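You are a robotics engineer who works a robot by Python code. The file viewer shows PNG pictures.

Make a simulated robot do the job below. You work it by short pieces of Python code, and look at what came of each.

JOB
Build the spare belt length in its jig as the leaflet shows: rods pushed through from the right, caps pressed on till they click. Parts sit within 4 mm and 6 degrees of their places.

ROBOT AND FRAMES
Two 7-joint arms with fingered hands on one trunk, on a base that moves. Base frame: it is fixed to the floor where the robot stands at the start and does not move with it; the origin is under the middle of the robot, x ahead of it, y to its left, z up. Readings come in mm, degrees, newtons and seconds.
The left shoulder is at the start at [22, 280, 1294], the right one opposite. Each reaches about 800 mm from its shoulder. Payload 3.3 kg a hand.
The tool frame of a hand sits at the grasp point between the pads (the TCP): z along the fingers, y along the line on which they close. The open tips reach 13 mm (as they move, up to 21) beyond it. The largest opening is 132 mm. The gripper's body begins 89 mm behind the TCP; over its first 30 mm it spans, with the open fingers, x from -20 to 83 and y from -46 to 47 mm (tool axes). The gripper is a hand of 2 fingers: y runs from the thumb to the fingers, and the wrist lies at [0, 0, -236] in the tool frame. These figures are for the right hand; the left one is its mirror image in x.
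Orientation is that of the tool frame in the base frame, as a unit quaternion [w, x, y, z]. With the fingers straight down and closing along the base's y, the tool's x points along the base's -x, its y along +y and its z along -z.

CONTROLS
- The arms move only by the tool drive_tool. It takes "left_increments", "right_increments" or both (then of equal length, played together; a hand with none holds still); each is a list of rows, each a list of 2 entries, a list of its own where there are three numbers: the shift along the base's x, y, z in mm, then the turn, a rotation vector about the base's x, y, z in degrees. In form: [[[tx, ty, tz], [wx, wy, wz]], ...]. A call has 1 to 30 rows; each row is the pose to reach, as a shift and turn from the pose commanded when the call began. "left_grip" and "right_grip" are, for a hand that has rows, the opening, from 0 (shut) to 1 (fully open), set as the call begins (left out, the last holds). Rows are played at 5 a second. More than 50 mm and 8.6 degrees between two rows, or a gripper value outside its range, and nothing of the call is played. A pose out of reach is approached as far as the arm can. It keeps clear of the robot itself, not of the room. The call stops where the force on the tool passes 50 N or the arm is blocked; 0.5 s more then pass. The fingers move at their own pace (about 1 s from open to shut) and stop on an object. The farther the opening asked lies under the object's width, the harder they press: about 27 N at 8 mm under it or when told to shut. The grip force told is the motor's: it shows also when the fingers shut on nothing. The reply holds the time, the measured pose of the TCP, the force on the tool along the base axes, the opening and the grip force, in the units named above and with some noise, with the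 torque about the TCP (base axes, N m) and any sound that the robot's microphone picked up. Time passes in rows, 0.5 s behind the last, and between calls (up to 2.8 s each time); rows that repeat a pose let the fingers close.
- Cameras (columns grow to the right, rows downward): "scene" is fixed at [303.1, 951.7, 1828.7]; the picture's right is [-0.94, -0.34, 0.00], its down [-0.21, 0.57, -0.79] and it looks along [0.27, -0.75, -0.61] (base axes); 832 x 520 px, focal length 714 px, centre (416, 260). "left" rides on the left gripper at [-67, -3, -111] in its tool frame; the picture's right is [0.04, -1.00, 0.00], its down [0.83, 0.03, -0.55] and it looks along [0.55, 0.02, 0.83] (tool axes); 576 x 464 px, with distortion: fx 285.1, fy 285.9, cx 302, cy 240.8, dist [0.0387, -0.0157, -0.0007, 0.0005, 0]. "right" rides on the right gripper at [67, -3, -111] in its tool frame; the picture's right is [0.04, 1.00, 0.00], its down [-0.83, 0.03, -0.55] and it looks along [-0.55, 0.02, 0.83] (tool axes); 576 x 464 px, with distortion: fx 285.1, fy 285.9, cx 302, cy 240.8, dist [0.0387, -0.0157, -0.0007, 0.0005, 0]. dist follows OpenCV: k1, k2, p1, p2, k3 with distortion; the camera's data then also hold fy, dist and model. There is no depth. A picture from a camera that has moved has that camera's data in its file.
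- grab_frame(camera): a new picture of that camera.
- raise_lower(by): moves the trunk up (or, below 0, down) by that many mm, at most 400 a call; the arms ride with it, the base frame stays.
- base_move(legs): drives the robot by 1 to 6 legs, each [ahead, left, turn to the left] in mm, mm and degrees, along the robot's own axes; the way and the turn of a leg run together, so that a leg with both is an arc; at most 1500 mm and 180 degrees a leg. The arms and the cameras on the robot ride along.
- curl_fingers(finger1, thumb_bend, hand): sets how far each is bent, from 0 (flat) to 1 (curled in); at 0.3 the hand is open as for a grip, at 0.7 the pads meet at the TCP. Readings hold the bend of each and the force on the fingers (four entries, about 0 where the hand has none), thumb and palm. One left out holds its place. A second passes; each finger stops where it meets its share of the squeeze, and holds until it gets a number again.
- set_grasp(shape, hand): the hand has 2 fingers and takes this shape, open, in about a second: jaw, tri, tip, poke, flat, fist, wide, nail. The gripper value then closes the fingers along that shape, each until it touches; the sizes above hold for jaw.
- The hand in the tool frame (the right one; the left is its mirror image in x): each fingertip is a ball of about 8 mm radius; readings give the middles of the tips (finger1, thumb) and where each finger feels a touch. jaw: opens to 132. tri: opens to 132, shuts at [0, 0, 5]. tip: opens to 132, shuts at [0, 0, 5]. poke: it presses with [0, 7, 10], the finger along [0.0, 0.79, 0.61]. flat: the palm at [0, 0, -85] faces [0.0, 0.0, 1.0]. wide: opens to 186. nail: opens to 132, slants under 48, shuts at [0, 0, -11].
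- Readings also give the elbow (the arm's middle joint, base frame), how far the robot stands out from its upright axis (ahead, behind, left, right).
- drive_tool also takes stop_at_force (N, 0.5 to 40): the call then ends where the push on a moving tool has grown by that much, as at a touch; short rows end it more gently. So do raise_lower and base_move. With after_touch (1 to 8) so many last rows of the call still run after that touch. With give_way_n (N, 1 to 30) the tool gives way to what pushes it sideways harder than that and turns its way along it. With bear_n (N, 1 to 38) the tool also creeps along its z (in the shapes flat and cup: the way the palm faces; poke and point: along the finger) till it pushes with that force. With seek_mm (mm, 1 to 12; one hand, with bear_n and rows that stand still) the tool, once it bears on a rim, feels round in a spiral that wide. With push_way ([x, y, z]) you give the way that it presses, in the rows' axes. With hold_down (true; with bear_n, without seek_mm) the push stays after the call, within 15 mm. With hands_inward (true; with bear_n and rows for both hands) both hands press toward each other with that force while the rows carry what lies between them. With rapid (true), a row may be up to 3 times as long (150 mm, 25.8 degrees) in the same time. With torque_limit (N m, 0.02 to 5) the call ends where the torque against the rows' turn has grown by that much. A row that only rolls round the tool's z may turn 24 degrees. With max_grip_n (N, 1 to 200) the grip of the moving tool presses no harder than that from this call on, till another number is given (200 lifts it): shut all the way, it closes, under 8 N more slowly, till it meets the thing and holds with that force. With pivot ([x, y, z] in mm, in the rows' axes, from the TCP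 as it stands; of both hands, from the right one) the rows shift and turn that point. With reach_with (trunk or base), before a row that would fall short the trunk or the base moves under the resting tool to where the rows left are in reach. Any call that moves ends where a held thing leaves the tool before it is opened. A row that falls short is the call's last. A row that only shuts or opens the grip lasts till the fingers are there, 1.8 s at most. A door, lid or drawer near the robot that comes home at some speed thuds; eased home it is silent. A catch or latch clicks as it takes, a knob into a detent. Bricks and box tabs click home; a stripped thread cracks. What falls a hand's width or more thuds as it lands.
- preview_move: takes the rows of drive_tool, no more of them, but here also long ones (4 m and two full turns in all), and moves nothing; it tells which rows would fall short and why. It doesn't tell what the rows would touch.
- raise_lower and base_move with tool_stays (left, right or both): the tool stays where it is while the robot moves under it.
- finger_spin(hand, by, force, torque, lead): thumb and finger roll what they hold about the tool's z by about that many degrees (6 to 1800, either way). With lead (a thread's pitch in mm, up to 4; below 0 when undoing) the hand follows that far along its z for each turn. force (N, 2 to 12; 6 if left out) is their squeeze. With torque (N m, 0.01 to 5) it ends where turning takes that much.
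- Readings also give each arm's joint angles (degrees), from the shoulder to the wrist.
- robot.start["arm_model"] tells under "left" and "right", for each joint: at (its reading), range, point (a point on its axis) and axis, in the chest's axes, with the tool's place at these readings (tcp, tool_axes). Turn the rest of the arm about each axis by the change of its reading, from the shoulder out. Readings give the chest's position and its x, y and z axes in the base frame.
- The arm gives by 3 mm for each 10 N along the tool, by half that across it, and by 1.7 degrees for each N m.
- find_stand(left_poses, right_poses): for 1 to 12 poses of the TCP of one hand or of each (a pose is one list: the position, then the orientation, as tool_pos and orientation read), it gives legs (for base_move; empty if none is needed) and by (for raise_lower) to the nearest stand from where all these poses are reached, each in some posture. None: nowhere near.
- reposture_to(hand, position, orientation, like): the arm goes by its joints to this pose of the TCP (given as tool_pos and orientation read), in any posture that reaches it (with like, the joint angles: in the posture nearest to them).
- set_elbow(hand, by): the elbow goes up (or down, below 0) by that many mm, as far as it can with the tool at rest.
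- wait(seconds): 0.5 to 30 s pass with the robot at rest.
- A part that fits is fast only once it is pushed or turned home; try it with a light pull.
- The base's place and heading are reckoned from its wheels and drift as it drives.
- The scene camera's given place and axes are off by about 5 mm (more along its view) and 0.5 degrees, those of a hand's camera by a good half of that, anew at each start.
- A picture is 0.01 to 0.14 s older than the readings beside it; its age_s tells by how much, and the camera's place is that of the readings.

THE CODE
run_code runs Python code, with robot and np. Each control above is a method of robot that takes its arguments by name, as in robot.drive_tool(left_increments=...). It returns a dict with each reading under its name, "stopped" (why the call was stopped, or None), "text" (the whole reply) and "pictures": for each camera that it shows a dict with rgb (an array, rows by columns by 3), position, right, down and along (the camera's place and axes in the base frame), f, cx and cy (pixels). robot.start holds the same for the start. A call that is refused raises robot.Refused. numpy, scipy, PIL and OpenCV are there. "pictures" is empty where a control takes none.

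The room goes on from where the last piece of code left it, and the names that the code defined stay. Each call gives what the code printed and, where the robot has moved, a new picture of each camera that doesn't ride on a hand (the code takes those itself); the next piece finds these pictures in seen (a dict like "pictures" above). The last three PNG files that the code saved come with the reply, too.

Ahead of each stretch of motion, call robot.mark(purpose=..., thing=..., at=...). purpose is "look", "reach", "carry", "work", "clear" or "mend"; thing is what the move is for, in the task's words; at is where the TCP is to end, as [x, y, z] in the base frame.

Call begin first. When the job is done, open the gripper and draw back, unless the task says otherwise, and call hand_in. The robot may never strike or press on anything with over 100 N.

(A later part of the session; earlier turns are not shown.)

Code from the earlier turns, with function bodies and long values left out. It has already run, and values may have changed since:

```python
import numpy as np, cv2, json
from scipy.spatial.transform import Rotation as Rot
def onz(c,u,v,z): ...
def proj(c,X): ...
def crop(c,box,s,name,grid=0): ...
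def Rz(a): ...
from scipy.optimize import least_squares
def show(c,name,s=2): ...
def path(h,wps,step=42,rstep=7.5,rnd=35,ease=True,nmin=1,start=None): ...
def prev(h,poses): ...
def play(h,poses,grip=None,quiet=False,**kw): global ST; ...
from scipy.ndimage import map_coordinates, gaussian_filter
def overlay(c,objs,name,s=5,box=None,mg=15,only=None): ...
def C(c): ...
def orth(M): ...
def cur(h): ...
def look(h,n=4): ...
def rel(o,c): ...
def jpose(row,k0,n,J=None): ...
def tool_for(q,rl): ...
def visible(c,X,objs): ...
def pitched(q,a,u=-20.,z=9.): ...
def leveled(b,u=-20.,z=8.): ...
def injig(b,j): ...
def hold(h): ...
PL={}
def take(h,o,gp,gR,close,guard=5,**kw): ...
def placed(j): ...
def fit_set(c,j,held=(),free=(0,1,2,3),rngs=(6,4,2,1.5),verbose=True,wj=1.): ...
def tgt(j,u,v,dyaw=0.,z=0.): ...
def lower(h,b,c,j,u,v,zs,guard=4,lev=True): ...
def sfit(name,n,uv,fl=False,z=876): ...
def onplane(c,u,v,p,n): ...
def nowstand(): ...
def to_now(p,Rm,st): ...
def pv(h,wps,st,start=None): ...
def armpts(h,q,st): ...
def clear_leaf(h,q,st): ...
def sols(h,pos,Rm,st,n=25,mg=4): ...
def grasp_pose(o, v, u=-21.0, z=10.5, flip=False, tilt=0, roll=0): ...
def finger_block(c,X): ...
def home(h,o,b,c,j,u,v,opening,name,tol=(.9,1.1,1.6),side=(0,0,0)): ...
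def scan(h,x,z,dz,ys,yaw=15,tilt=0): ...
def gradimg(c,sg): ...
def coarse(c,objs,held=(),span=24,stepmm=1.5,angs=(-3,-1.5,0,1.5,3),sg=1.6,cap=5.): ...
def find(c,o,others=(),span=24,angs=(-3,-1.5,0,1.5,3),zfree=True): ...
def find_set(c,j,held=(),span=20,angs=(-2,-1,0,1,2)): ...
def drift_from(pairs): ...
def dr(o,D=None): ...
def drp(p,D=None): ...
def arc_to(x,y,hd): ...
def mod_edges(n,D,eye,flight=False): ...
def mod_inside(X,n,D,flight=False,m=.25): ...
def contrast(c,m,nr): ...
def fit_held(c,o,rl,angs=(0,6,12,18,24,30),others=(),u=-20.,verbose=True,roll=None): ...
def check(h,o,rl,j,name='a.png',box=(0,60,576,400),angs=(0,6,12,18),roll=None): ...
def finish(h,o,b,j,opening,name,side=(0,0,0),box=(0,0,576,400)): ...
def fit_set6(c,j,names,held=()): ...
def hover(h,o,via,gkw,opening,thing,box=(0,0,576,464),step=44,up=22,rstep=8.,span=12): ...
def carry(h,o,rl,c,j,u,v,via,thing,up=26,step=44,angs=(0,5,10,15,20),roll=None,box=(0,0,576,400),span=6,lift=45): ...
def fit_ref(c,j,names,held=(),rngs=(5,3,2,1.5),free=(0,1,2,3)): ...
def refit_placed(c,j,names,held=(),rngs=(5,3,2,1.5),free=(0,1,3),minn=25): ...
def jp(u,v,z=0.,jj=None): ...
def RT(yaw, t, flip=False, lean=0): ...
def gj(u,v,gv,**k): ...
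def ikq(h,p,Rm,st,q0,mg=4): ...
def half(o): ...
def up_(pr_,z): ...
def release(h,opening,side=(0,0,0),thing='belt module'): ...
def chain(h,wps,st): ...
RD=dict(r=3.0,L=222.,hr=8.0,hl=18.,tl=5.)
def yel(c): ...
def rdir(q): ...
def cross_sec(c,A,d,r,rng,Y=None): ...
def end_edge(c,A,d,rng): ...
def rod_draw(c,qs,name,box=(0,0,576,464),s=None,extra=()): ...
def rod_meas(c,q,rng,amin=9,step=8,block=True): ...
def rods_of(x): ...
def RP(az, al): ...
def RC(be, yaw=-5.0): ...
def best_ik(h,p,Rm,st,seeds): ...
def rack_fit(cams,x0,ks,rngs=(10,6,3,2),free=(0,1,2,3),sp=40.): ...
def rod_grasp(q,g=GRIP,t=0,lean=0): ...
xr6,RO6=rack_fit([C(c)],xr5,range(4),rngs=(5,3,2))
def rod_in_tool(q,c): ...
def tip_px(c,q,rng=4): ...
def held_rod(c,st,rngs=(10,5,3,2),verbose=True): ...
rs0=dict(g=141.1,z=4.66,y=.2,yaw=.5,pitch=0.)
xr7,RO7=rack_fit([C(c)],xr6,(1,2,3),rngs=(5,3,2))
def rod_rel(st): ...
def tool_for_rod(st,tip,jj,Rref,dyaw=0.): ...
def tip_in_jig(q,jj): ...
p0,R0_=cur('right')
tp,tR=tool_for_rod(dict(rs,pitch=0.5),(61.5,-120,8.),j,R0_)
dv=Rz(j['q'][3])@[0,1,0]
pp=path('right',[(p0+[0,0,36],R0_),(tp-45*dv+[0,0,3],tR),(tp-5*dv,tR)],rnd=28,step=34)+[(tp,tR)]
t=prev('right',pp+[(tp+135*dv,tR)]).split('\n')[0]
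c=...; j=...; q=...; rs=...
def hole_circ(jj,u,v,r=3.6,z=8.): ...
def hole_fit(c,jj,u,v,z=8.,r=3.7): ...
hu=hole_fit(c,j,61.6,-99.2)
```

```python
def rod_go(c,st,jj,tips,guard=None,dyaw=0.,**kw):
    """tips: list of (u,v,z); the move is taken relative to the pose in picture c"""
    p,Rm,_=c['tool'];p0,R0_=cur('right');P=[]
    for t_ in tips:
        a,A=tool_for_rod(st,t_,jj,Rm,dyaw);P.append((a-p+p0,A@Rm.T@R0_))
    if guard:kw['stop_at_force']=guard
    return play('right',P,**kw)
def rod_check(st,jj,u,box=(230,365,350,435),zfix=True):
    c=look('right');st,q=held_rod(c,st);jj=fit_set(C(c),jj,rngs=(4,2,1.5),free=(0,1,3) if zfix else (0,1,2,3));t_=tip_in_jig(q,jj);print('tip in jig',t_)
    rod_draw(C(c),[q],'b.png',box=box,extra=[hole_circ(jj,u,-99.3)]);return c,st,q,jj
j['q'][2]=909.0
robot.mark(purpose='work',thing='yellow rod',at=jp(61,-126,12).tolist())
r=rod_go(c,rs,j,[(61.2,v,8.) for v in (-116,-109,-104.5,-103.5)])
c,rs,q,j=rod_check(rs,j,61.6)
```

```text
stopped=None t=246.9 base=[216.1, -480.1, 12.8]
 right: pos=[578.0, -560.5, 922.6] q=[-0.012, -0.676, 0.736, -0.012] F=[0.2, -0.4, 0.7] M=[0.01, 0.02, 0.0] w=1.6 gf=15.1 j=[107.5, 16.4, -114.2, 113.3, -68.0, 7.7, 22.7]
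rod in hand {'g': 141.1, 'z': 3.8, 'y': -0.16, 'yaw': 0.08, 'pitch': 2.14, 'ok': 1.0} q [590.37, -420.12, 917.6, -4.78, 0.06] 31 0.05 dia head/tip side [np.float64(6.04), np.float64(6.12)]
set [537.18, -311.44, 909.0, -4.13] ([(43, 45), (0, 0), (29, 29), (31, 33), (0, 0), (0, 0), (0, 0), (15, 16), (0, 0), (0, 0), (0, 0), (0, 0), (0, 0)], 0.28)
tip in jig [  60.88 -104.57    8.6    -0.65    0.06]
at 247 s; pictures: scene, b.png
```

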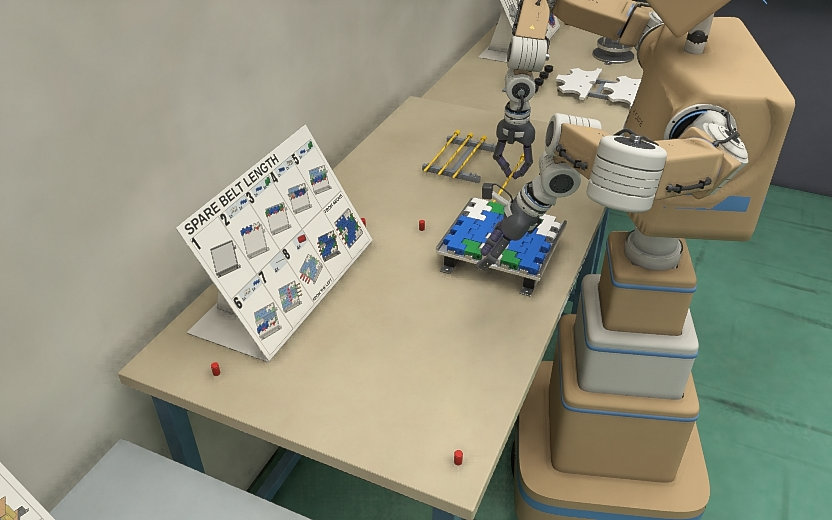

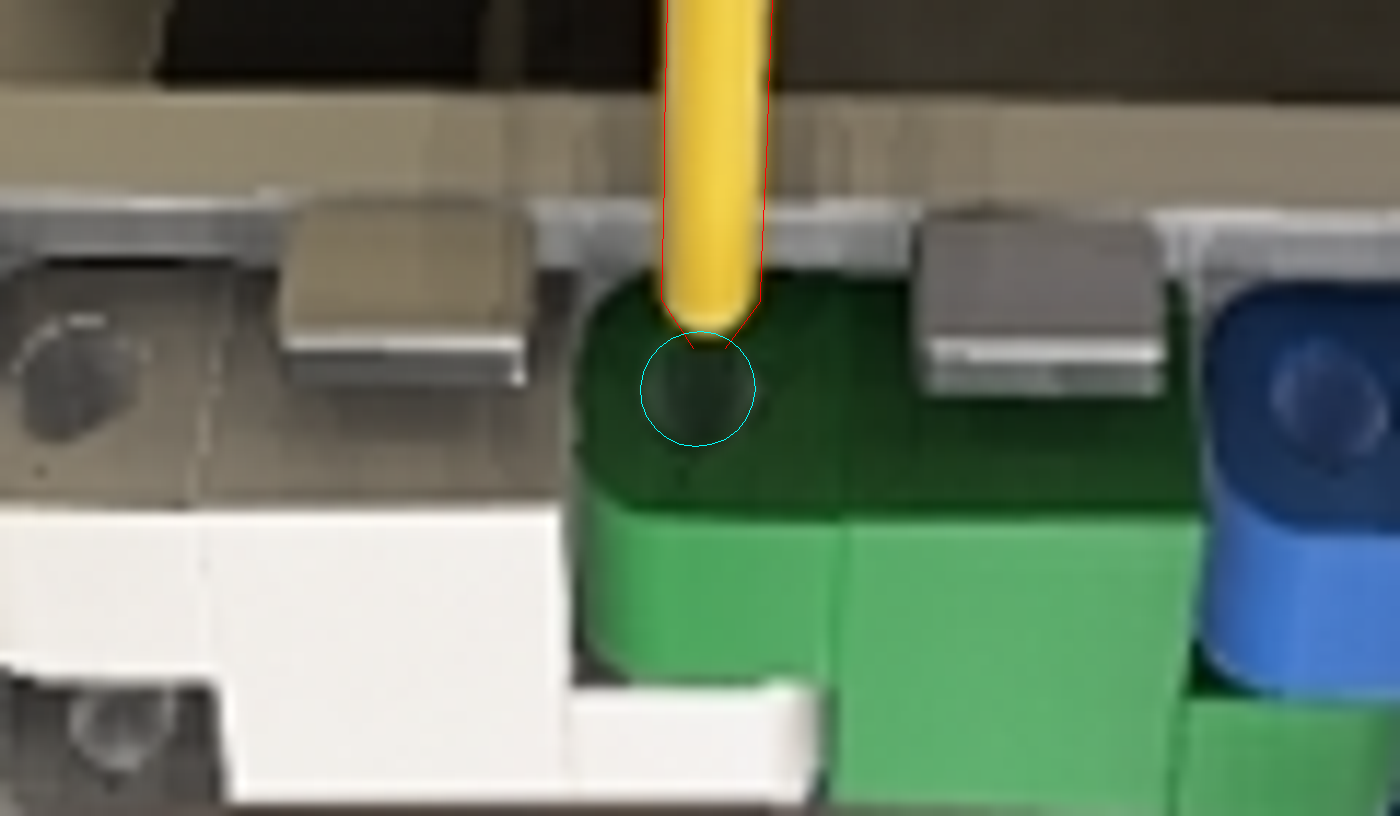

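```python
JY=-4.65
def anchor(jj,u,v=-99.5,yaw=None):
    yaw=JY if yaw is None else yaw
    P=jp(u,v,0,jj);return dict(jj,q=np.r_[P-Rz(yaw)@[u,v,0],yaw])
ja=anchor(j,61.);rs=dict(rs,pitch=rs['pitch']-.25)
r=rod_go(c,rs,ja,[(61.1,v,8.) for v in (-102,-99,-95,-90,-85,-80,-75,-70)],guard=4)
c=look('right');crop(c,(200,250,400,435),6,'b.png');print(ST['right_finger forces'],ST.get('right_touch'))
```

```text
stopped=None t=248.9 base=[216.1, -480.1, 12.8]
 right: pos=[581.6, -525.4, 920.4] q=[-0.012, -0.676, 0.736, -0.012] F=[-0.4, -0.2, 0.1] M=[0.02, -0.01, 0.01] w=1.5 gf=15.2 j=[107.3, 9.8, -114.1, 106.5, -67.2, 10.2, 22.8]
[12.9, 0.0, 0.0, 0.0, 12.9, 0.1] [[0.5, 2.5, 2.5], [0.1, -2.6, 2.9]]
at 249 s; pictures: scene, b.png
```

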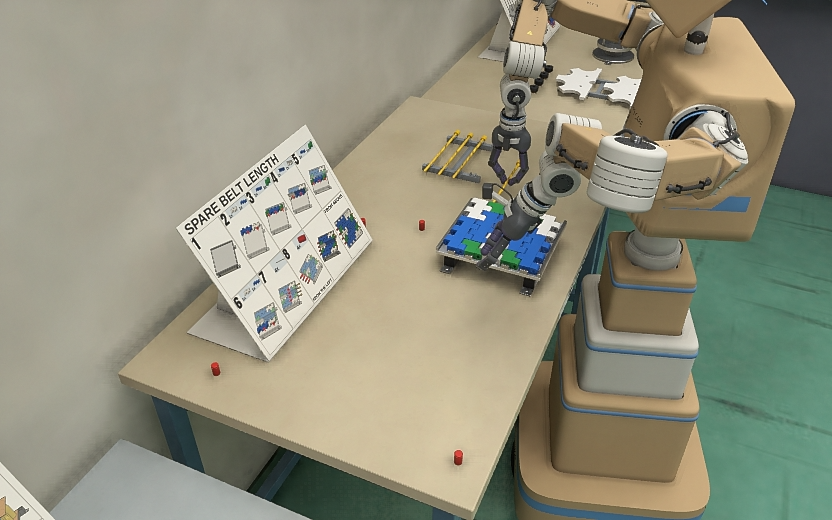

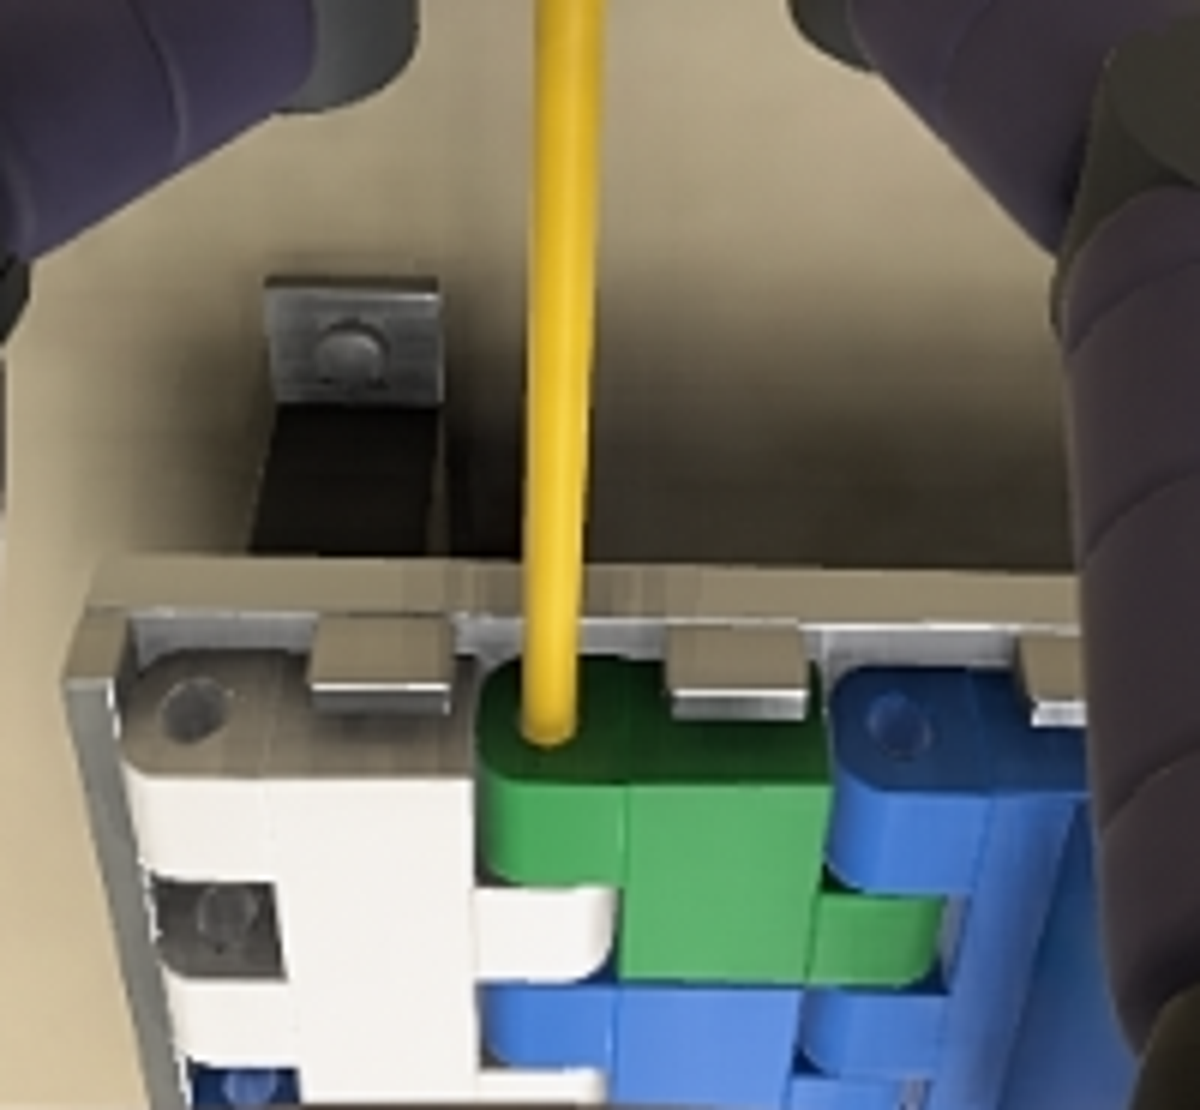

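```python
def tcp_in_jig(c,jj):return Rz(-jj['q'][3])@(c['tool'][0]-jj['q'][:3])
def line_go(c,jj,pts,guard=None,Rm=None,**kw):
    p=c['tool'][0];p0,R0_=cur('right')
    if guard:kw['stop_at_force']=guard
    return play('right',[(jp(*t_,jj=jj)-p+p0,R0_ if Rm is None else Rm) for t_ in pts],**kw)
j=fit_set(C(c),ja,rngs=(4,2,1.5),free=(0,1,3));t0_=tcp_in_jig(c,j);print(t0_,j['q'])
ja=anchor(j,61.);t0_=tcp_in_jig(c,ja);print(t0_)
vs=np.linspace(t0_[1],-126,10)[1:]
r=line_go(c,ja,[(t0_[0]+(60.7-t0_[0])*min(1,(i+1)/4),v,t0_[2]+(11.4-t0_[2])*min(1,(i+1)/4)) for i,v in enumerate(vs)],guard=6)
c=look('right');show(c,'b.png',2);print(ST['right_finger forces'],ST.get('right_touch'));j=fit_set(C(c),ja,rngs=(4,2,1.5));print(tcp_in_jig(c,j))
```

```text
set [537.93, -311.02, 909.0, -4.67] ([(49, 51), (0, 0), (51, 51), (47, 49), (0, 0), (19, 19), (0, 0), (21, 21), (0, 0), (0, 0), (0, 0), (0, 0), (0, 0)], 0.36)
[  60.74 -210.49   10.9 ] [ 537.93 -311.02  909.     -4.67]
[  60.71 -210.49   10.9 ]
stopped=None t=252.7 base=[216.1, -480.1, 12.8]
 right: pos=[587.6, -441.3, 923.4] q=[-0.014, -0.676, 0.737, -0.012] F=[-0.3, -0.3, -0.3] M=[-0.02, 0.0, 0.0] w=1.8 gf=14.8 j=[105.5, -6.4, -113.3, 84.8, -68.3, 17.1, 18.9]
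[12.5, 0.0, 0.1, 0.0, 12.3, 0.0] [[-0.3, 2.9, 2.9], [0.5, -2.3, 2.0]]
set [537.22, -309.48, 908.57, -4.2] ([(57, 63), (53, 55), (80, 91), (35, 59), (0, 0), (82, 85), (2, 2), (19, 29), (0, 0), (6, 7), (0, 0), (0, 0), (47, 47)], 0.48)
[  59.44 -126.93   12.25]
at 253 s; pictures: scene, b.png
```

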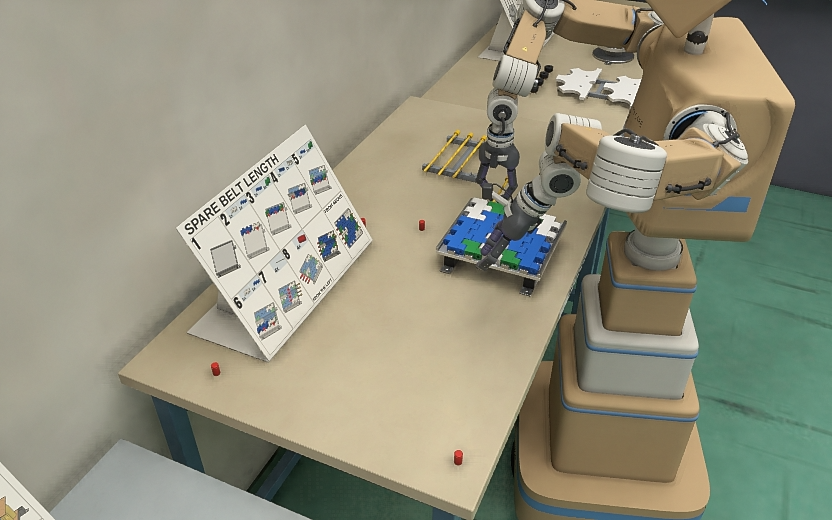

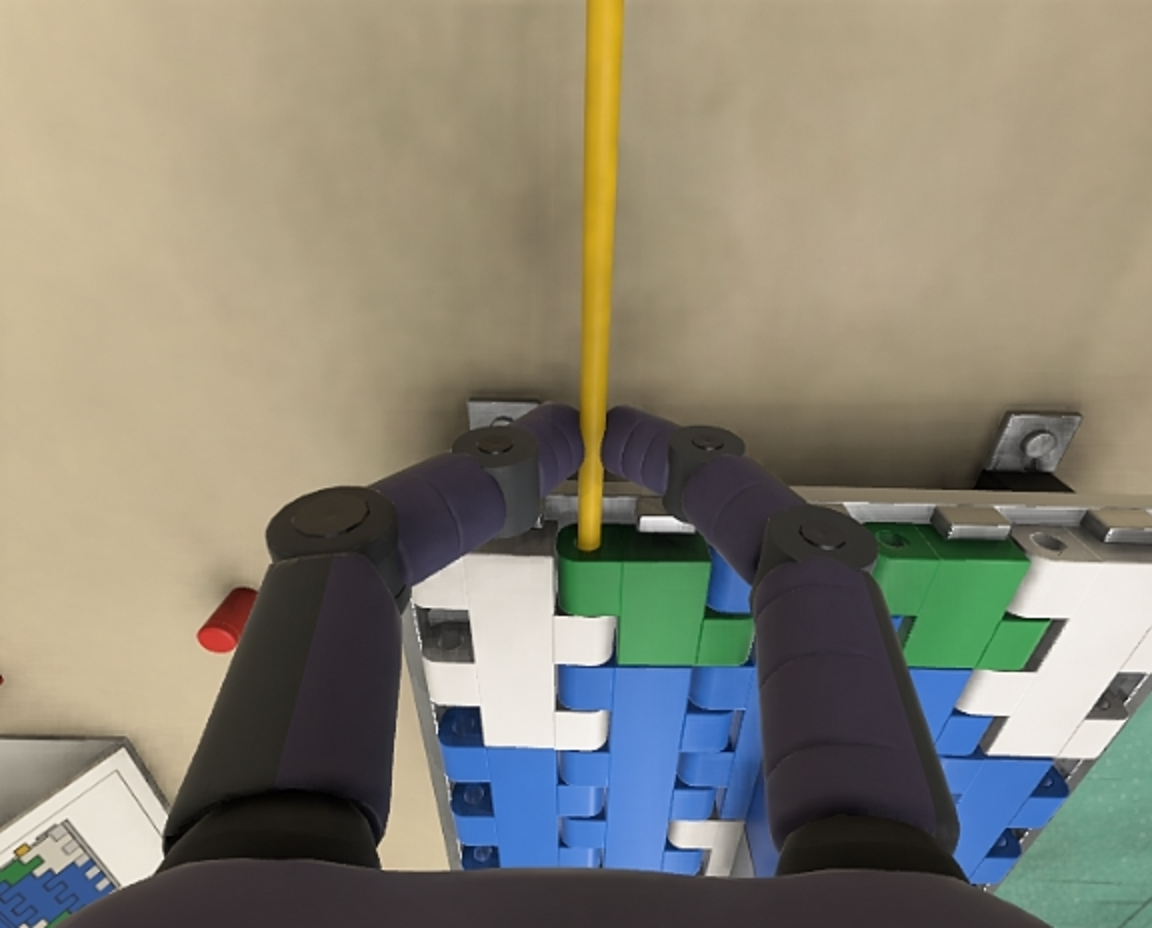

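```python
def slide_back(c,jj,u,z=12.):
    t0_=tcp_in_jig(c,jj);robot.mark(purpose='reach',thing='yellow rod',at=jp(u,-242,z,jj).tolist())
    return line_go(c,jj,[t0_]+[(u,v,z) for v in (t0_[1]-10,t0_[1]-42,-212,-236,-242)],grip=27/132)
ja=anchor(j,61.)
slide_back(c,ja,60.3)
c=look('right');show(c,'b.png',2);j=fit_set(C(c),ja,rngs=(4,2,1.5),free=(0,1,3));print(tcp_in_jig(c,anchor(j,61.)))
best=None
for v in np.arange(0,30,3.):
    q=np.r_[jp(60.5,v,7.6),JY,0];m=end_edge(C(c),q[:3]-(RD['L']+RD['hl'])*rdir(q)+[0,0,-5],-rdir(q),4)
    if m:print(v,np.round(Rz(-j['q'][3])@(onz(C(c),*m[0],j['q'][2]+2.6)-j['q'][:3]),1))
```

```text
stopped=None t=255.1 base=[216.1, -480.0, 12.8]
 right: pos=[580.9, -553.6, 923.4] q=[-0.012, -0.676, 0.737, -0.012] F=[0.0, -0.3, 0.5] M=[0.0, -0.03, -0.02] w=27.7 gf=0.0 j=[107.3, 15.2, -114.5, 111.9, -67.4, 7.8, 22.5]
set [538.52, -308.19, 908.57, -4.71] ([(43, 45), (0, 0), (35, 35), (32, 36), (0, 0), (0, 0), (0, 0), (15, 16), (0, 0), (0, 0), (0, 0), (0, 0), (0, 0)], 0.35)
[  61.52 -242.34   13.3 ]
9.0 [  60.8 -226.4    2.6]
12.0 [  60.8 -226.4    2.6]
15.0 [  60.8 -226.2    2.6]
at 255 s; pictures: scene, b.png
```

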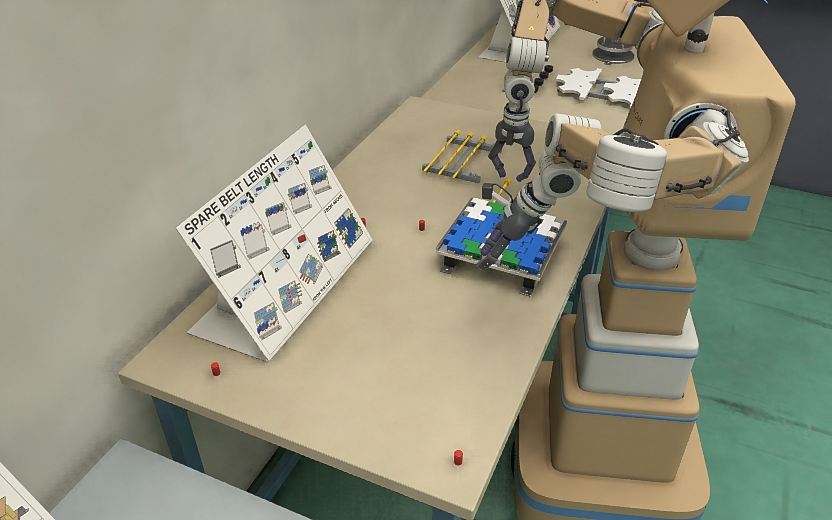

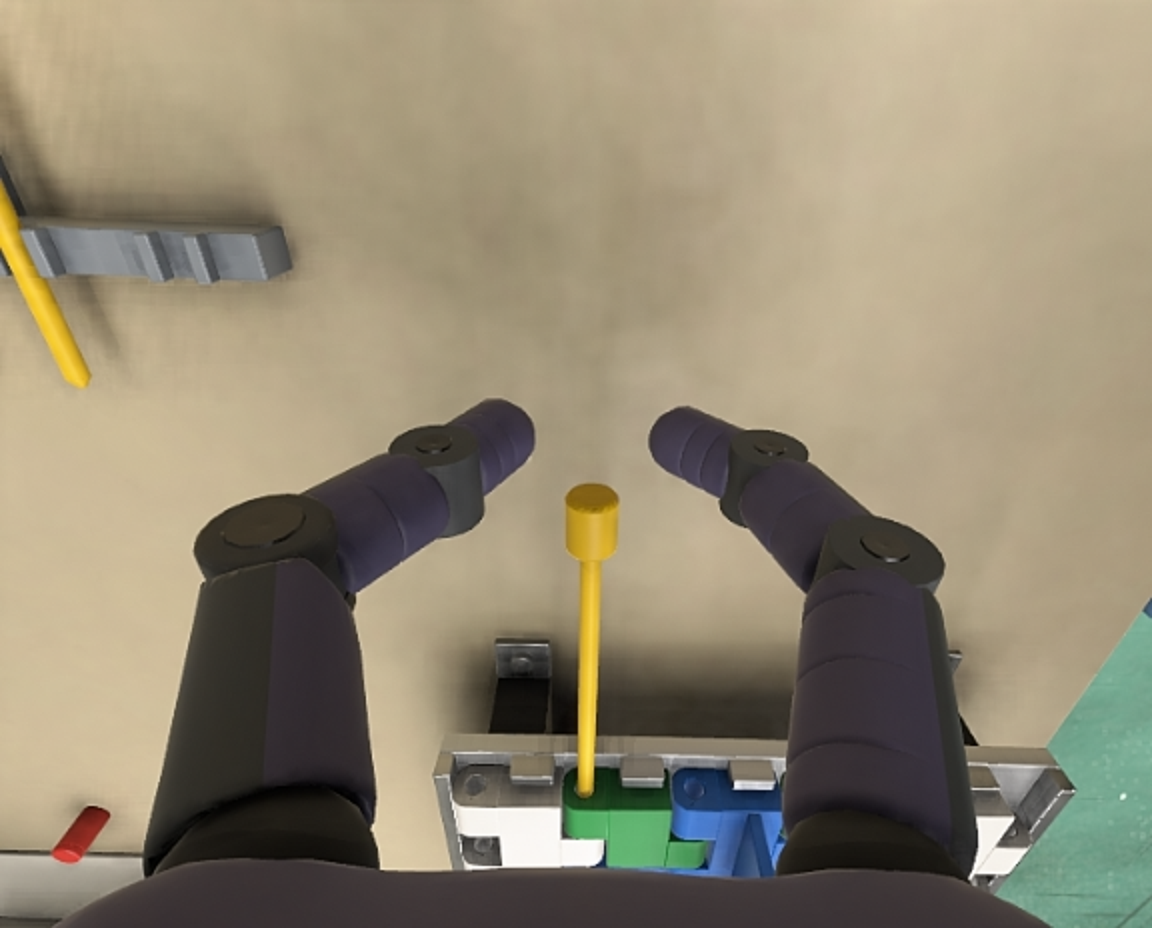

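```python
ja=anchor(j,61.)
def push_home(c,jj,u,z=12.3,vend=-121.,guard=5):
    t0_=tcp_in_jig(c,jj);robot.mark(purpose='work',thing='yellow rod',at=jp(u,-123,z,jj).tolist())
    vs=[t0_[1]+1,-236]+list(np.linspace(-228,-132,9))+[-128,-125,-123,vend]
    return line_go(c,jj,[(u,v,z) for v in vs],guard=guard,grip=1/132)
r=push_home(c,ja,60.2)
c=look('right');crop(c,(180,130,420,330),5,'b.png');j=fit_set(C(c),ja,rngs=(4,2,1.5));print(tcp_in_jig(c,j),ST['right_finger forces'],ST.get('right_touch'))
cl=look('left');crop(cl,(380,30,576,260),5,'a.png')
```

```text
stopped=None t=261.0 base=[216.1, -480.1, 12.8]
 right: pos=[588.0, -434.5, 920.3] q=[-0.013, -0.676, 0.736, -0.011] F=[-0.4, -1.8, 0.4] M=[-0.02, 0.03, -0.01] w=0.1 gf=6.9 j=[104.3, -7.7, -113.1, 82.3, -68.9, 16.8, 18.0]
set [537.88, -310.07, 909.94, -3.97] ([(45, 53), (53, 57), (82, 84), (39, 56), (0, 0), (82, 83), (2, 2), (18, 24), (0, 0), (11, 15), (0, 0), (0, 0), (46, 47)], 0.49)
[  58.64 -121.37   10.35] [0.1, 0.0, 0.0, 0.0, 0.0, 0.0] None
at 261 s; pictures: scene, b.png, a.png
```

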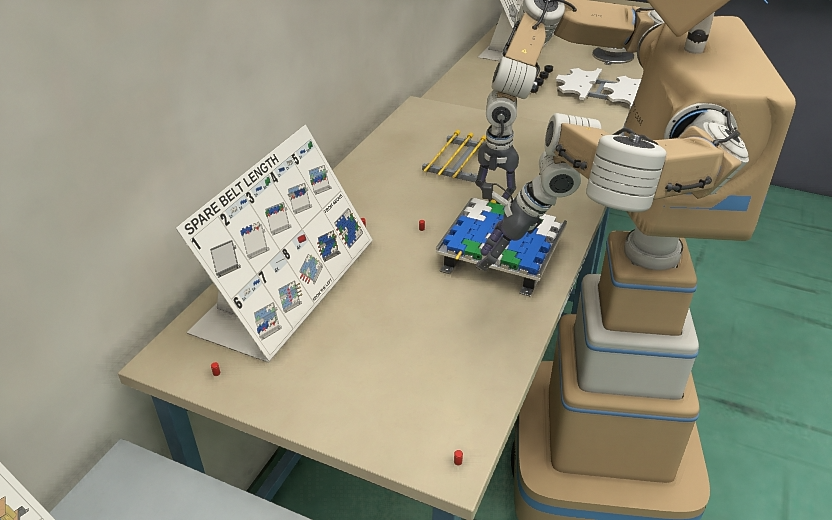

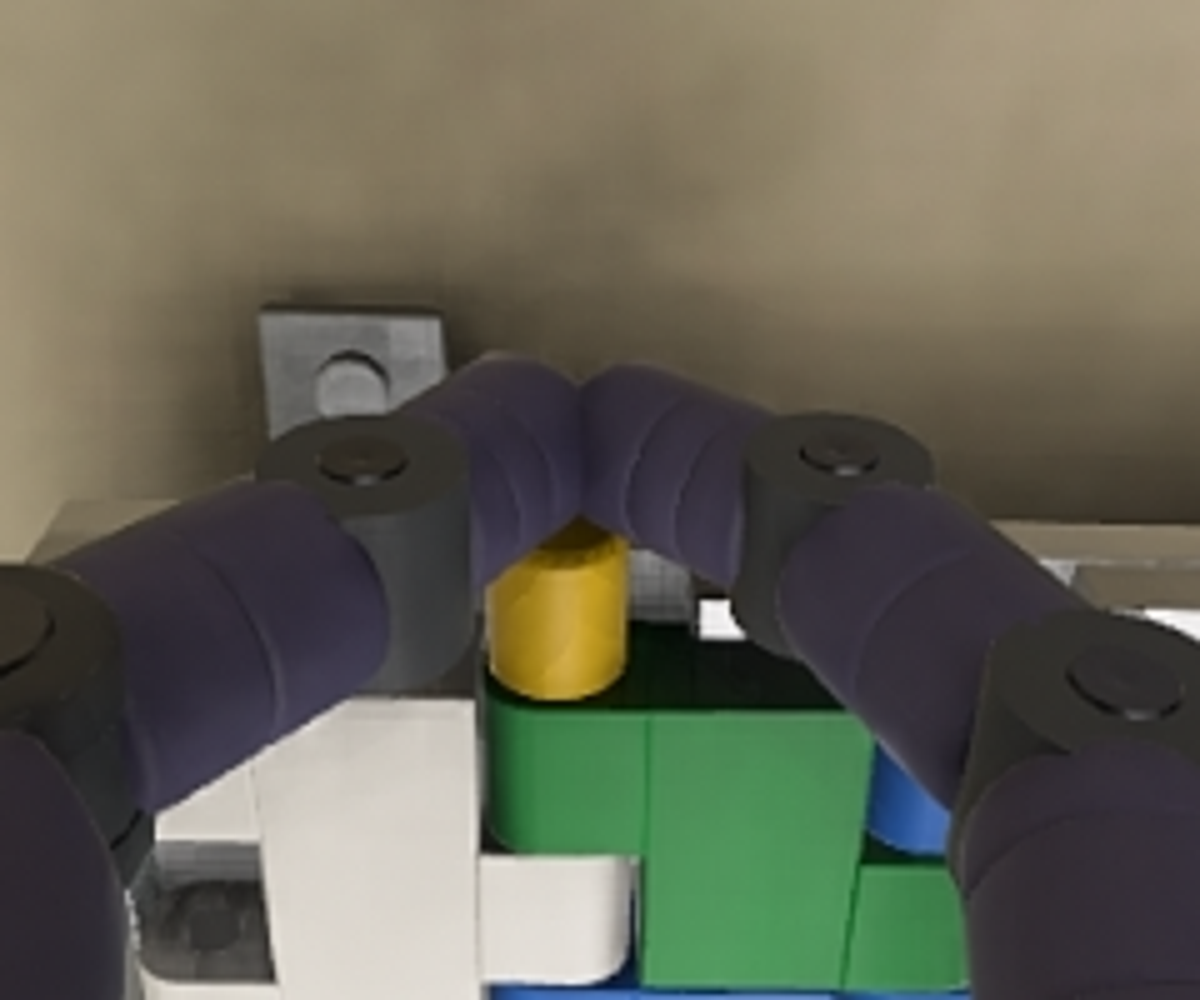

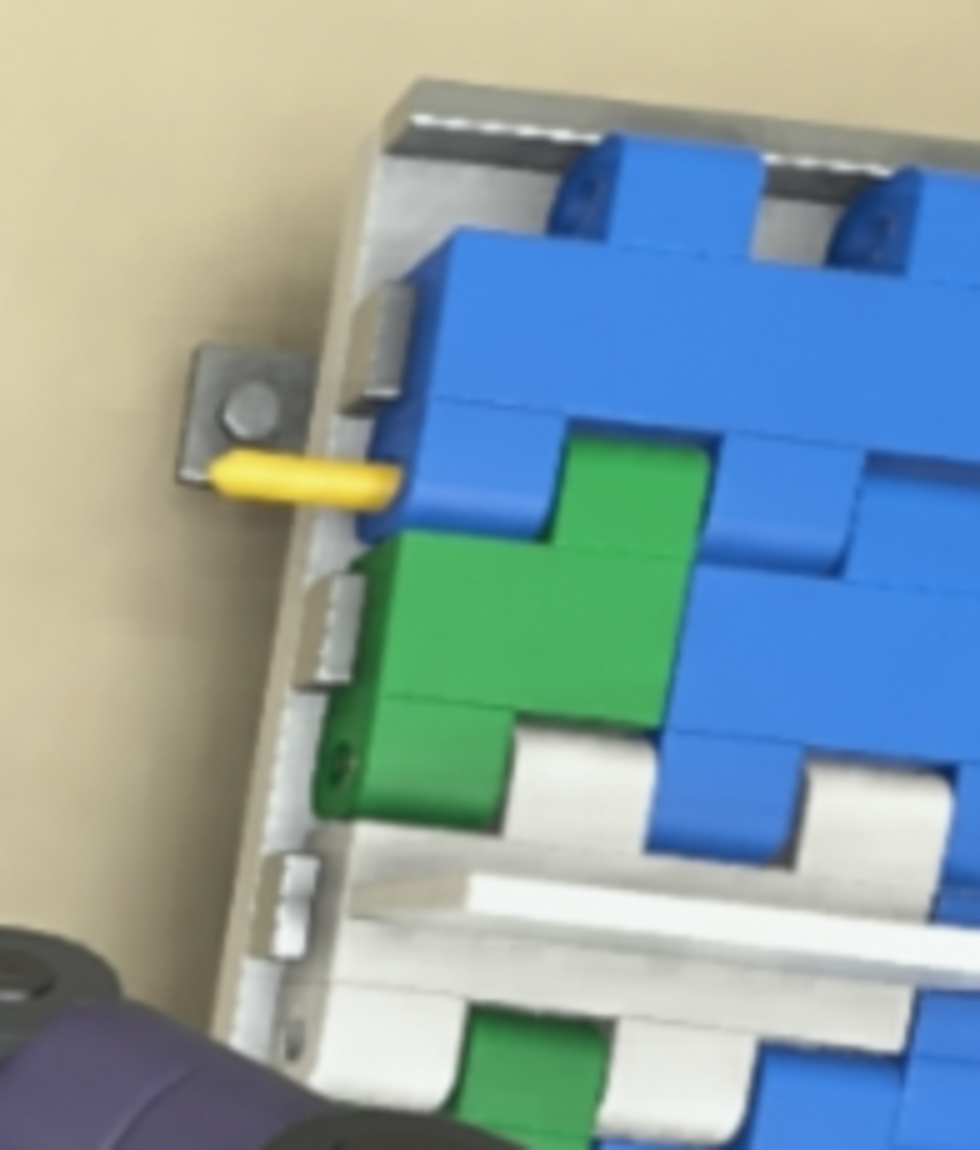

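```python
jl=find_set(C(cl),ja,[],span=6,angs=(-.7,0,.7));jl['q'][2]=909.;jl=fit_set(C(cl),jl,rngs=(3,2,1.5),free=(0,1,3));refit_placed(C(cl),jl,['B4','G1','B1','WF'])
def left_tip(cl,jl,u):
    q=np.r_[jp(u,122,7.6,jl),jl['q'][3],0];m=end_edge(C(cl),q[:3],rdir(q),7)
    if m is None:return None
    return np.round(Rz(-jl['q'][3])@(onz(C(cl),*m[0],jl['q'][2]+7.6)-jl['q'][:3]),1)
print('tip',left_tip(cl,jl,60.3))
j2=fit_ref(C(c),j,['B4','B1','W1'],free=(0,1,2,3));refit_placed(C(c),j2,['G4','W2','BF'],minn=15)
q=np.r_[jp(60.5,RD['L']-99.2,7.7,j2),j2['q'][3],0];rod_draw(C(c),[q],'b.png',box=(250,200,340,290),extra=[np.array([jp(u,-99.2,15.7,j2) for u in (30,66)])])
```

```text
set [537.27, -310.35, 908.27, -4.09] ([(74, 83), (87, 91), (0, 0), (0, 0), (57, 63), (36, 46), (116, 123), (10, 12), (11, 13), (0, 0), (32, 34), (11, 11), (0, 0)], 0.47)
set [537.11, -309.81, 909.0, -4.11] ([(71, 83), (88, 91), (0, 0), (0, 0), (58, 63), (35, 46), (115, 122), (11, 12), (10, 13), (0, 0), (33, 34), (10, 11), (0, 0)], 0.46)
B4 in jig [79.8  39.9   0.   -0.21] (88, 91, 0.21) 
G1 in jig [40.72 79.77  0.    0.18] (64, 65, 0.3) 
B1 in jig [40.14  0.72  0.   -0.09] (39, 39, 0.25) (not used)
WF in jig [ 0.78 59.99  0.   -0.38] (115, 120, 0.31) 
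tip None
set [538.58, -310.81, 910.22, -4.25] ([(46, 52), (49, 51), (71, 73), (46, 47)], 0.43)
W2 in jig [ 79.77 -58.89   0.    -0.48] (80, 83, 0.24) 
G4 in jig [ 41.15 -78.16   0.     0.8 ] (42, 52, 0.35) 
BF in jig [ -0.72 -39.14   0.     0.05] (25, 26, 0.41) (not used)
at 261 s; pictures: b.png
```

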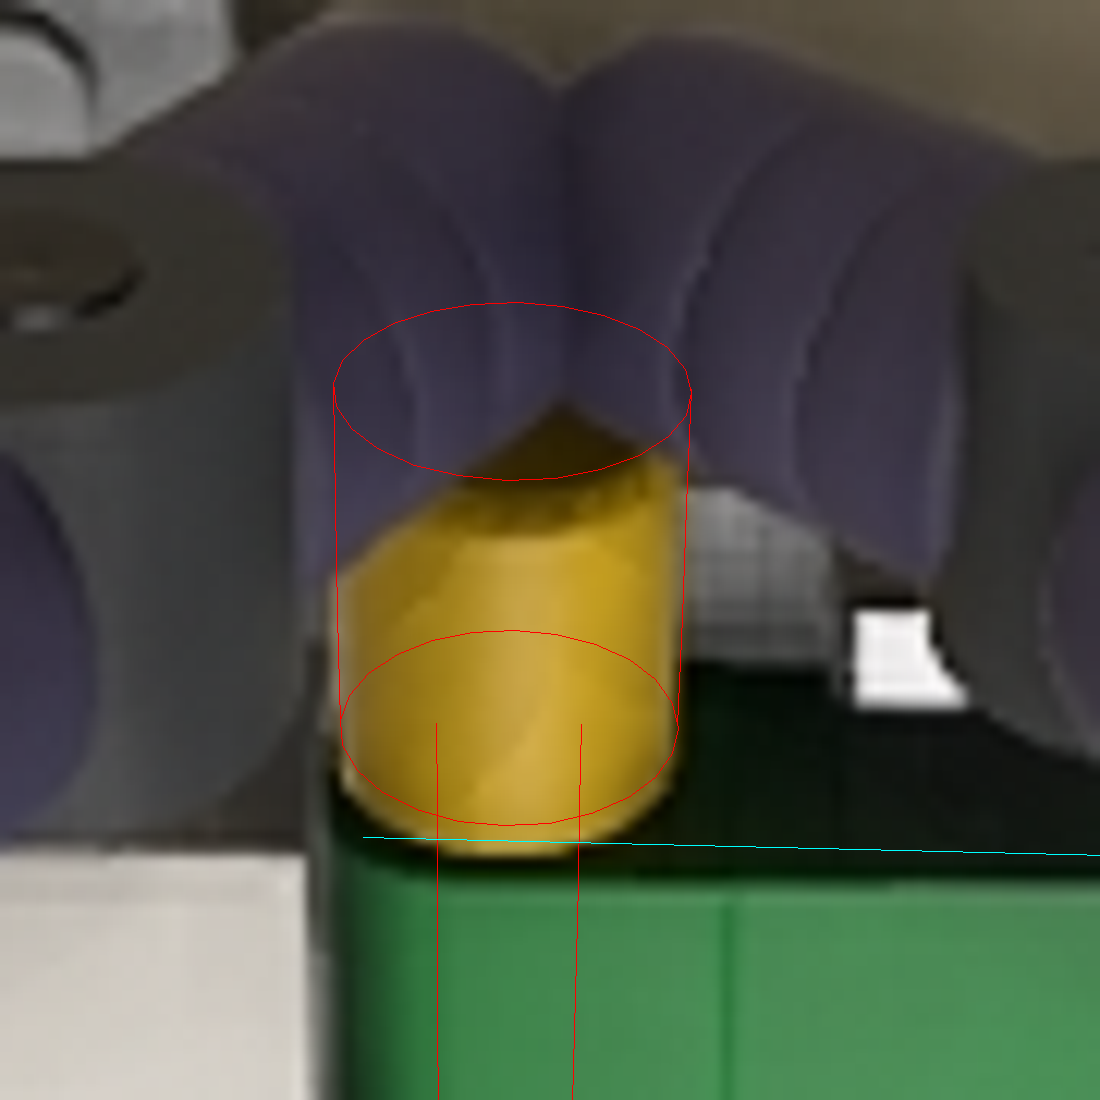

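```python
PL['G4']['uv']=np.array([41.0,-78.2,0.6]);PL['B1']['uv']=np.array([40.4,0.6,0.]);PL['BF']['uv']=np.array([0.6,-39.6,0.5])
JY=-4.5
XR=np.array([689.6,-554.0,879.6,-4.15])
def rod_fetch(k,ks,lean=0):
    q=np.r_[XR[:3]+Rz(XR[3])@[40*k,0,0],XR[3],0];gp,gR=rod_grasp(q,lean=lean);p0,R0_=cur('right');dv=Rz(JY)@[0,1,0]
    pp=path('right',[(p0-32*dv+[0,0,8],R0_),(gp+[-15,15,52],gR),(gp+[0,0,30],gR)],rnd=30,step=44)+[(gp+[0,0,24],gR)]
    t=prev('right',pp+[(gp,gR)]).split('\n')[0];print(len(pp),t)
    if 'every row' not in t:return None
    robot.mark(purpose='reach',thing='yellow rod',at=gp.tolist())
    play('right',pp,grip=19/132)
    c=look('right');x,RO=rack_fit([C(c)],XR,ks,rngs=(7,4,2),free=(0,1,2,3) if len(ks)>1 else (0,1,3));gp,gR=rod_grasp(RO[k],lean=lean);p,Rm,_=c['tool'];p0,R0_=cur('right');print('to go',gp-p)
    if np.linalg.norm((gp-p)[:2])>7 or abs((gp-p)[2]+24)>5:rod_draw(C(c),RO.values(),'a.png');return None
    r=play('right',[(gp-p+p0+[0,0,z],gR) for z in (17,9,3.5,0.6,0)],stop_at_force=5)
    c=look('right');x,RO=rack_fit([C(c)],x,ks,rngs=(5,3,2),free=(0,1,2,3) if len(ks)>1 else (0,1,3));rod_draw(C(c),RO.values(),'a.png');it=rod_in_tool(RO[k],c);print(it)
    return c,it
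res=rod_fetch(1,(1,2,3))
```

```text
9 every row is in reach
stopped=None t=263.8 base=[216.1, -480.1, 12.8]
 right: pos=[719.4, -698.2, 907.5] q=[0.001, -0.682, 0.731, 0.003] F=[-0.3, -0.2, -0.4] M=[-0.01, 0.02, 0.03] w=19.1 gf=0.0 j=[107.4, 34.3, -126.1, 86.0, -64.0, 15.4, -22.0]
rack [ 690.07 -555.42  878.31   -4.14] res 0.07 [{1: (27, 1), 2: (22, 1), 3: (17, 1)}] dia [np.float64(6.14)]
to go [ -0.73   0.8  -25.26]
stopped=None t=265.4 base=[216.1, -480.1, 12.8]
 right: pos=[716.9, -694.8, 883.9] q=[0.001, -0.682, 0.732, 0.003] F=[0.2, 0.2, -0.1] M=[0.0, -0.03, -0.01] w=19.1 gf=0.2 j=[103.8, 33.5, -126.1, 85.0, -61.8, 13.2, -21.6]
rack [ 690.57 -555.5   878.17   -4.13] res 0.12 [{1: (27, 1), 2: (23, 1), 3: (12, 0)}] dia [np.float64(6.02)]
{'g': np.float64(137.84), 'y': np.float64(-2.25), 'z': np.float64(4.56), 'd': array([-1., -0.,  0.])}
at 265 s; pictures: scene, a.png
```

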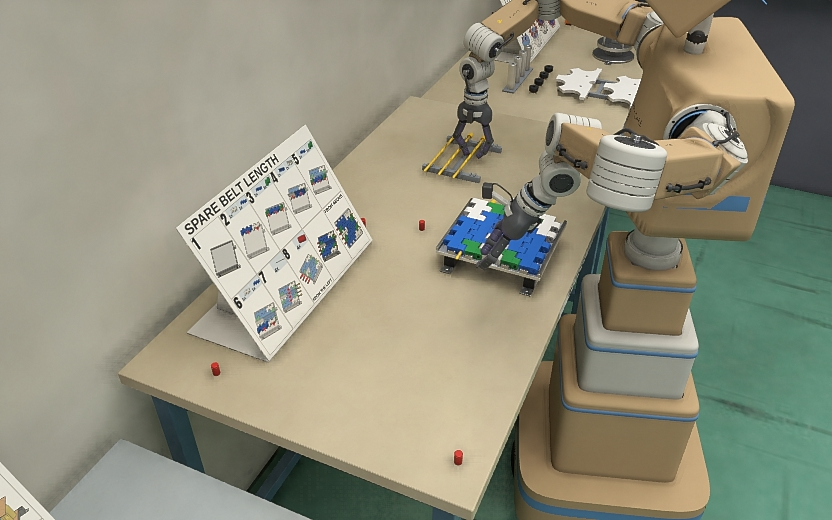

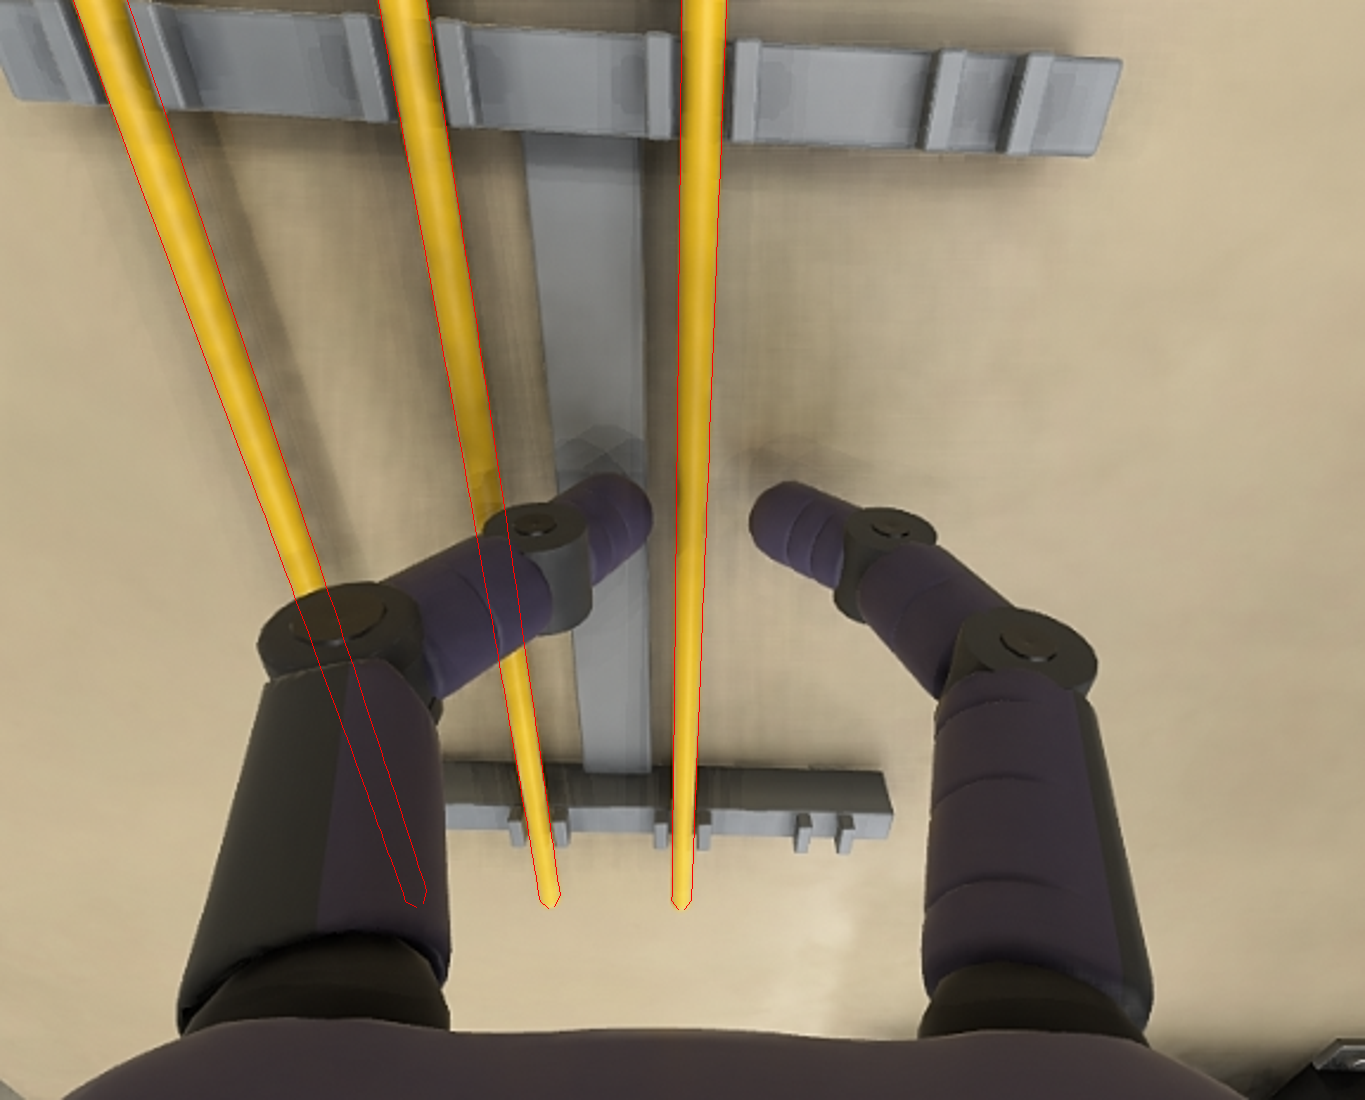

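```python
GRIP=144.
def rod_take(c,it,ks,k,trim=True):
    p,Rm,_=c['tool'];p0,R0_=cur('right');dl=np.array([GRIP-it['g'],it['y']+.5,it['z']-4.8])
    if trim and (abs(dl[0])>3 or abs(dl[1])>1.2 or abs(dl[2])>1.2):
        play('right',[(p0+Rm@dl,R0_)]*2);c=look('right');x,RO=rack_fit([C(c)],np.r_[XR[:2],np.mean([879.,XR[2]]),XR[3]],ks,rngs=(7,4,2),free=(0,1,2,3) if len(ks)>1 else (0,1,3));it=rod_in_tool(RO[k],c);print(it)
    play('right',hold('right'),grip=0,max_grip_n=15);print(ST['right_finger forces'],ST.get('right_touch'))
    c=look('right');rs,q=held_rod(c,dict(g=it['g'],z=3.6,y=-.4,yaw=0.,pitch=.5));return c,rs,q
def rod_carry(c,rs,jj,u,v=-116.):
    p0,R0_=cur('right');tp,tR=tool_for_rod(dict(rs,pitch=rs['pitch']+.4),(u,v,8.),jj,RT(JY,0));dv=Rz(JY)@[0,1,0]
    pp=path('right',[(p0+[0,0,38],R0_),(tp-45*dv+[0,0,3],tR),(tp-5*dv,tR)],rnd=28,step=38)+[(tp,tR)]
    t=prev('right',pp+[(tp+135*dv,tR)]).split('\n')[0];print(len(pp),t,tp)
    if 'every row' not in t:return None
    robot.mark(purpose='carry',thing='yellow rod',at=tp.tolist())
    play('right',pp);print(ST['right_finger forces'],ST.get('right_touch'))
    c=look('right');rs,q=held_rod(c,rs);jj=dict(jj,q=np.r_[jj['q'][:2],909.,JY]);jj=fit_set(C(c),jj,rngs=(8,5,3,2,1.5),free=(0,1,3));hu=hole_fit(c,jj,u,-99.2);print('tip in jig',tip_in_jig(q,jj),'hole',hu)
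    rod_draw(C(c),[q],'b.png',box=(230,365,350,435),extra=[hole_circ(jj,u,-99.2)]);return c,rs,q,jj
c,rs,q=rod_take(*res,(1,2,3),1)
j=dict(j,q=np.array([537.6,-310.5,909.,JY]))
c,rs,q,j=rod_carry(c,rs,j,21.0)
```

```text
stopped=None t=266.2 base=[216.1, -480.1, 12.8]
 right: pos=[721.0, -702.2, 884.1] q=[0.002, -0.682, 0.731, -0.002] F=[1.4, 0.2, -0.1] M=[0.0, 0.05, 0.01] w=19.1 gf=0.0 j=[104.0, 34.2, -126.5, 85.0, -61.7, 12.7, -22.4]
rack [ 690.33 -555.94  878.26   -4.19] res 0.12 [{1: (27, 1), 2: (22, 1), 3: (11, 0)}] dia [np.float64(6.06)]
{'g': np.float64(144.37), 'y': np.float64(1.63), 'z': np.float64(4.87), 'd': array([-1., -0., -0.])}
stopped=None t=267.6 base=[216.1, -480.1, 12.8]
 right: pos=[720.8, -702.1, 883.9] q=[0.001, -0.681, 0.732, -0.003] F=[0.3, 0.2, 0.3] M=[-0.02, 0.04, 0.02] w=2.3 gf=14.5 j=[104.0, 34.2, -126.5, 85.0, -61.7, 12.7, -22.4]
[13.6, 0.0, 0.0, 0.0, 13.6, 0.0] [[0.1, 3.8, 4.8], [0.3, -2.0, 4.2]]
rod in hand {'g': 144.37, 'z': 3.6, 'y': 0.61, 'yaw': -0.15, 'pitch': 0.24, 'ok': 1.0} q [730.91, -558.83, 879.63, -4.13, 0.12] 30 0.07 dia head/tip side [np.float64(6.18), np.float64(6.03)]
10 every row is in reach [ 538.72 -571.72  920.6 ]
stopped=None t=270.5 base=[216.1, -480.0, 12.8]
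 right: pos=[536.6, -572.9, 921.4] q=[-0.006, -0.678, 0.735, -0.002] F=[-0.8, -0.7, -0.6] M=[-0.02, -0.03, -0.02] w=2.4 gf=15.1 j=[105.7, 18.9, -111.7, 125.3, -68.7, 2.4, 31.7]
[13.7, 0.0, 0.0, 0.1, 13.8, 0.0] [[0.2, 3.5, 5.1], [-0.3, -1.5, 4.0]]
rod in hand {'g': 144.37, 'z': 3.6, 'y': 0.76, 'yaw': 0.02, 'pitch': 0.84, 'ok': 1.0} q [545.59, -427.68, 918.83, -4.49, 0.32] 30 0.21 dia head/tip side [np.float64(5.88), np.float64(5.79)]
set [536.69, -306.95, 909.0, -4.06] ([(48, 49), (0, 0), (0, 0), (20, 22), (0, 0), (0, 0), (0, 0), (35, 35), (0, 0), (13, 13), (0, 0), (0, 0), (0, 0)], 0.31)
tip in jig [  17.43 -119.8     9.83   -0.43    0.32] hole [21.  8.]
at 271 s; pictures: scene, b.png
```

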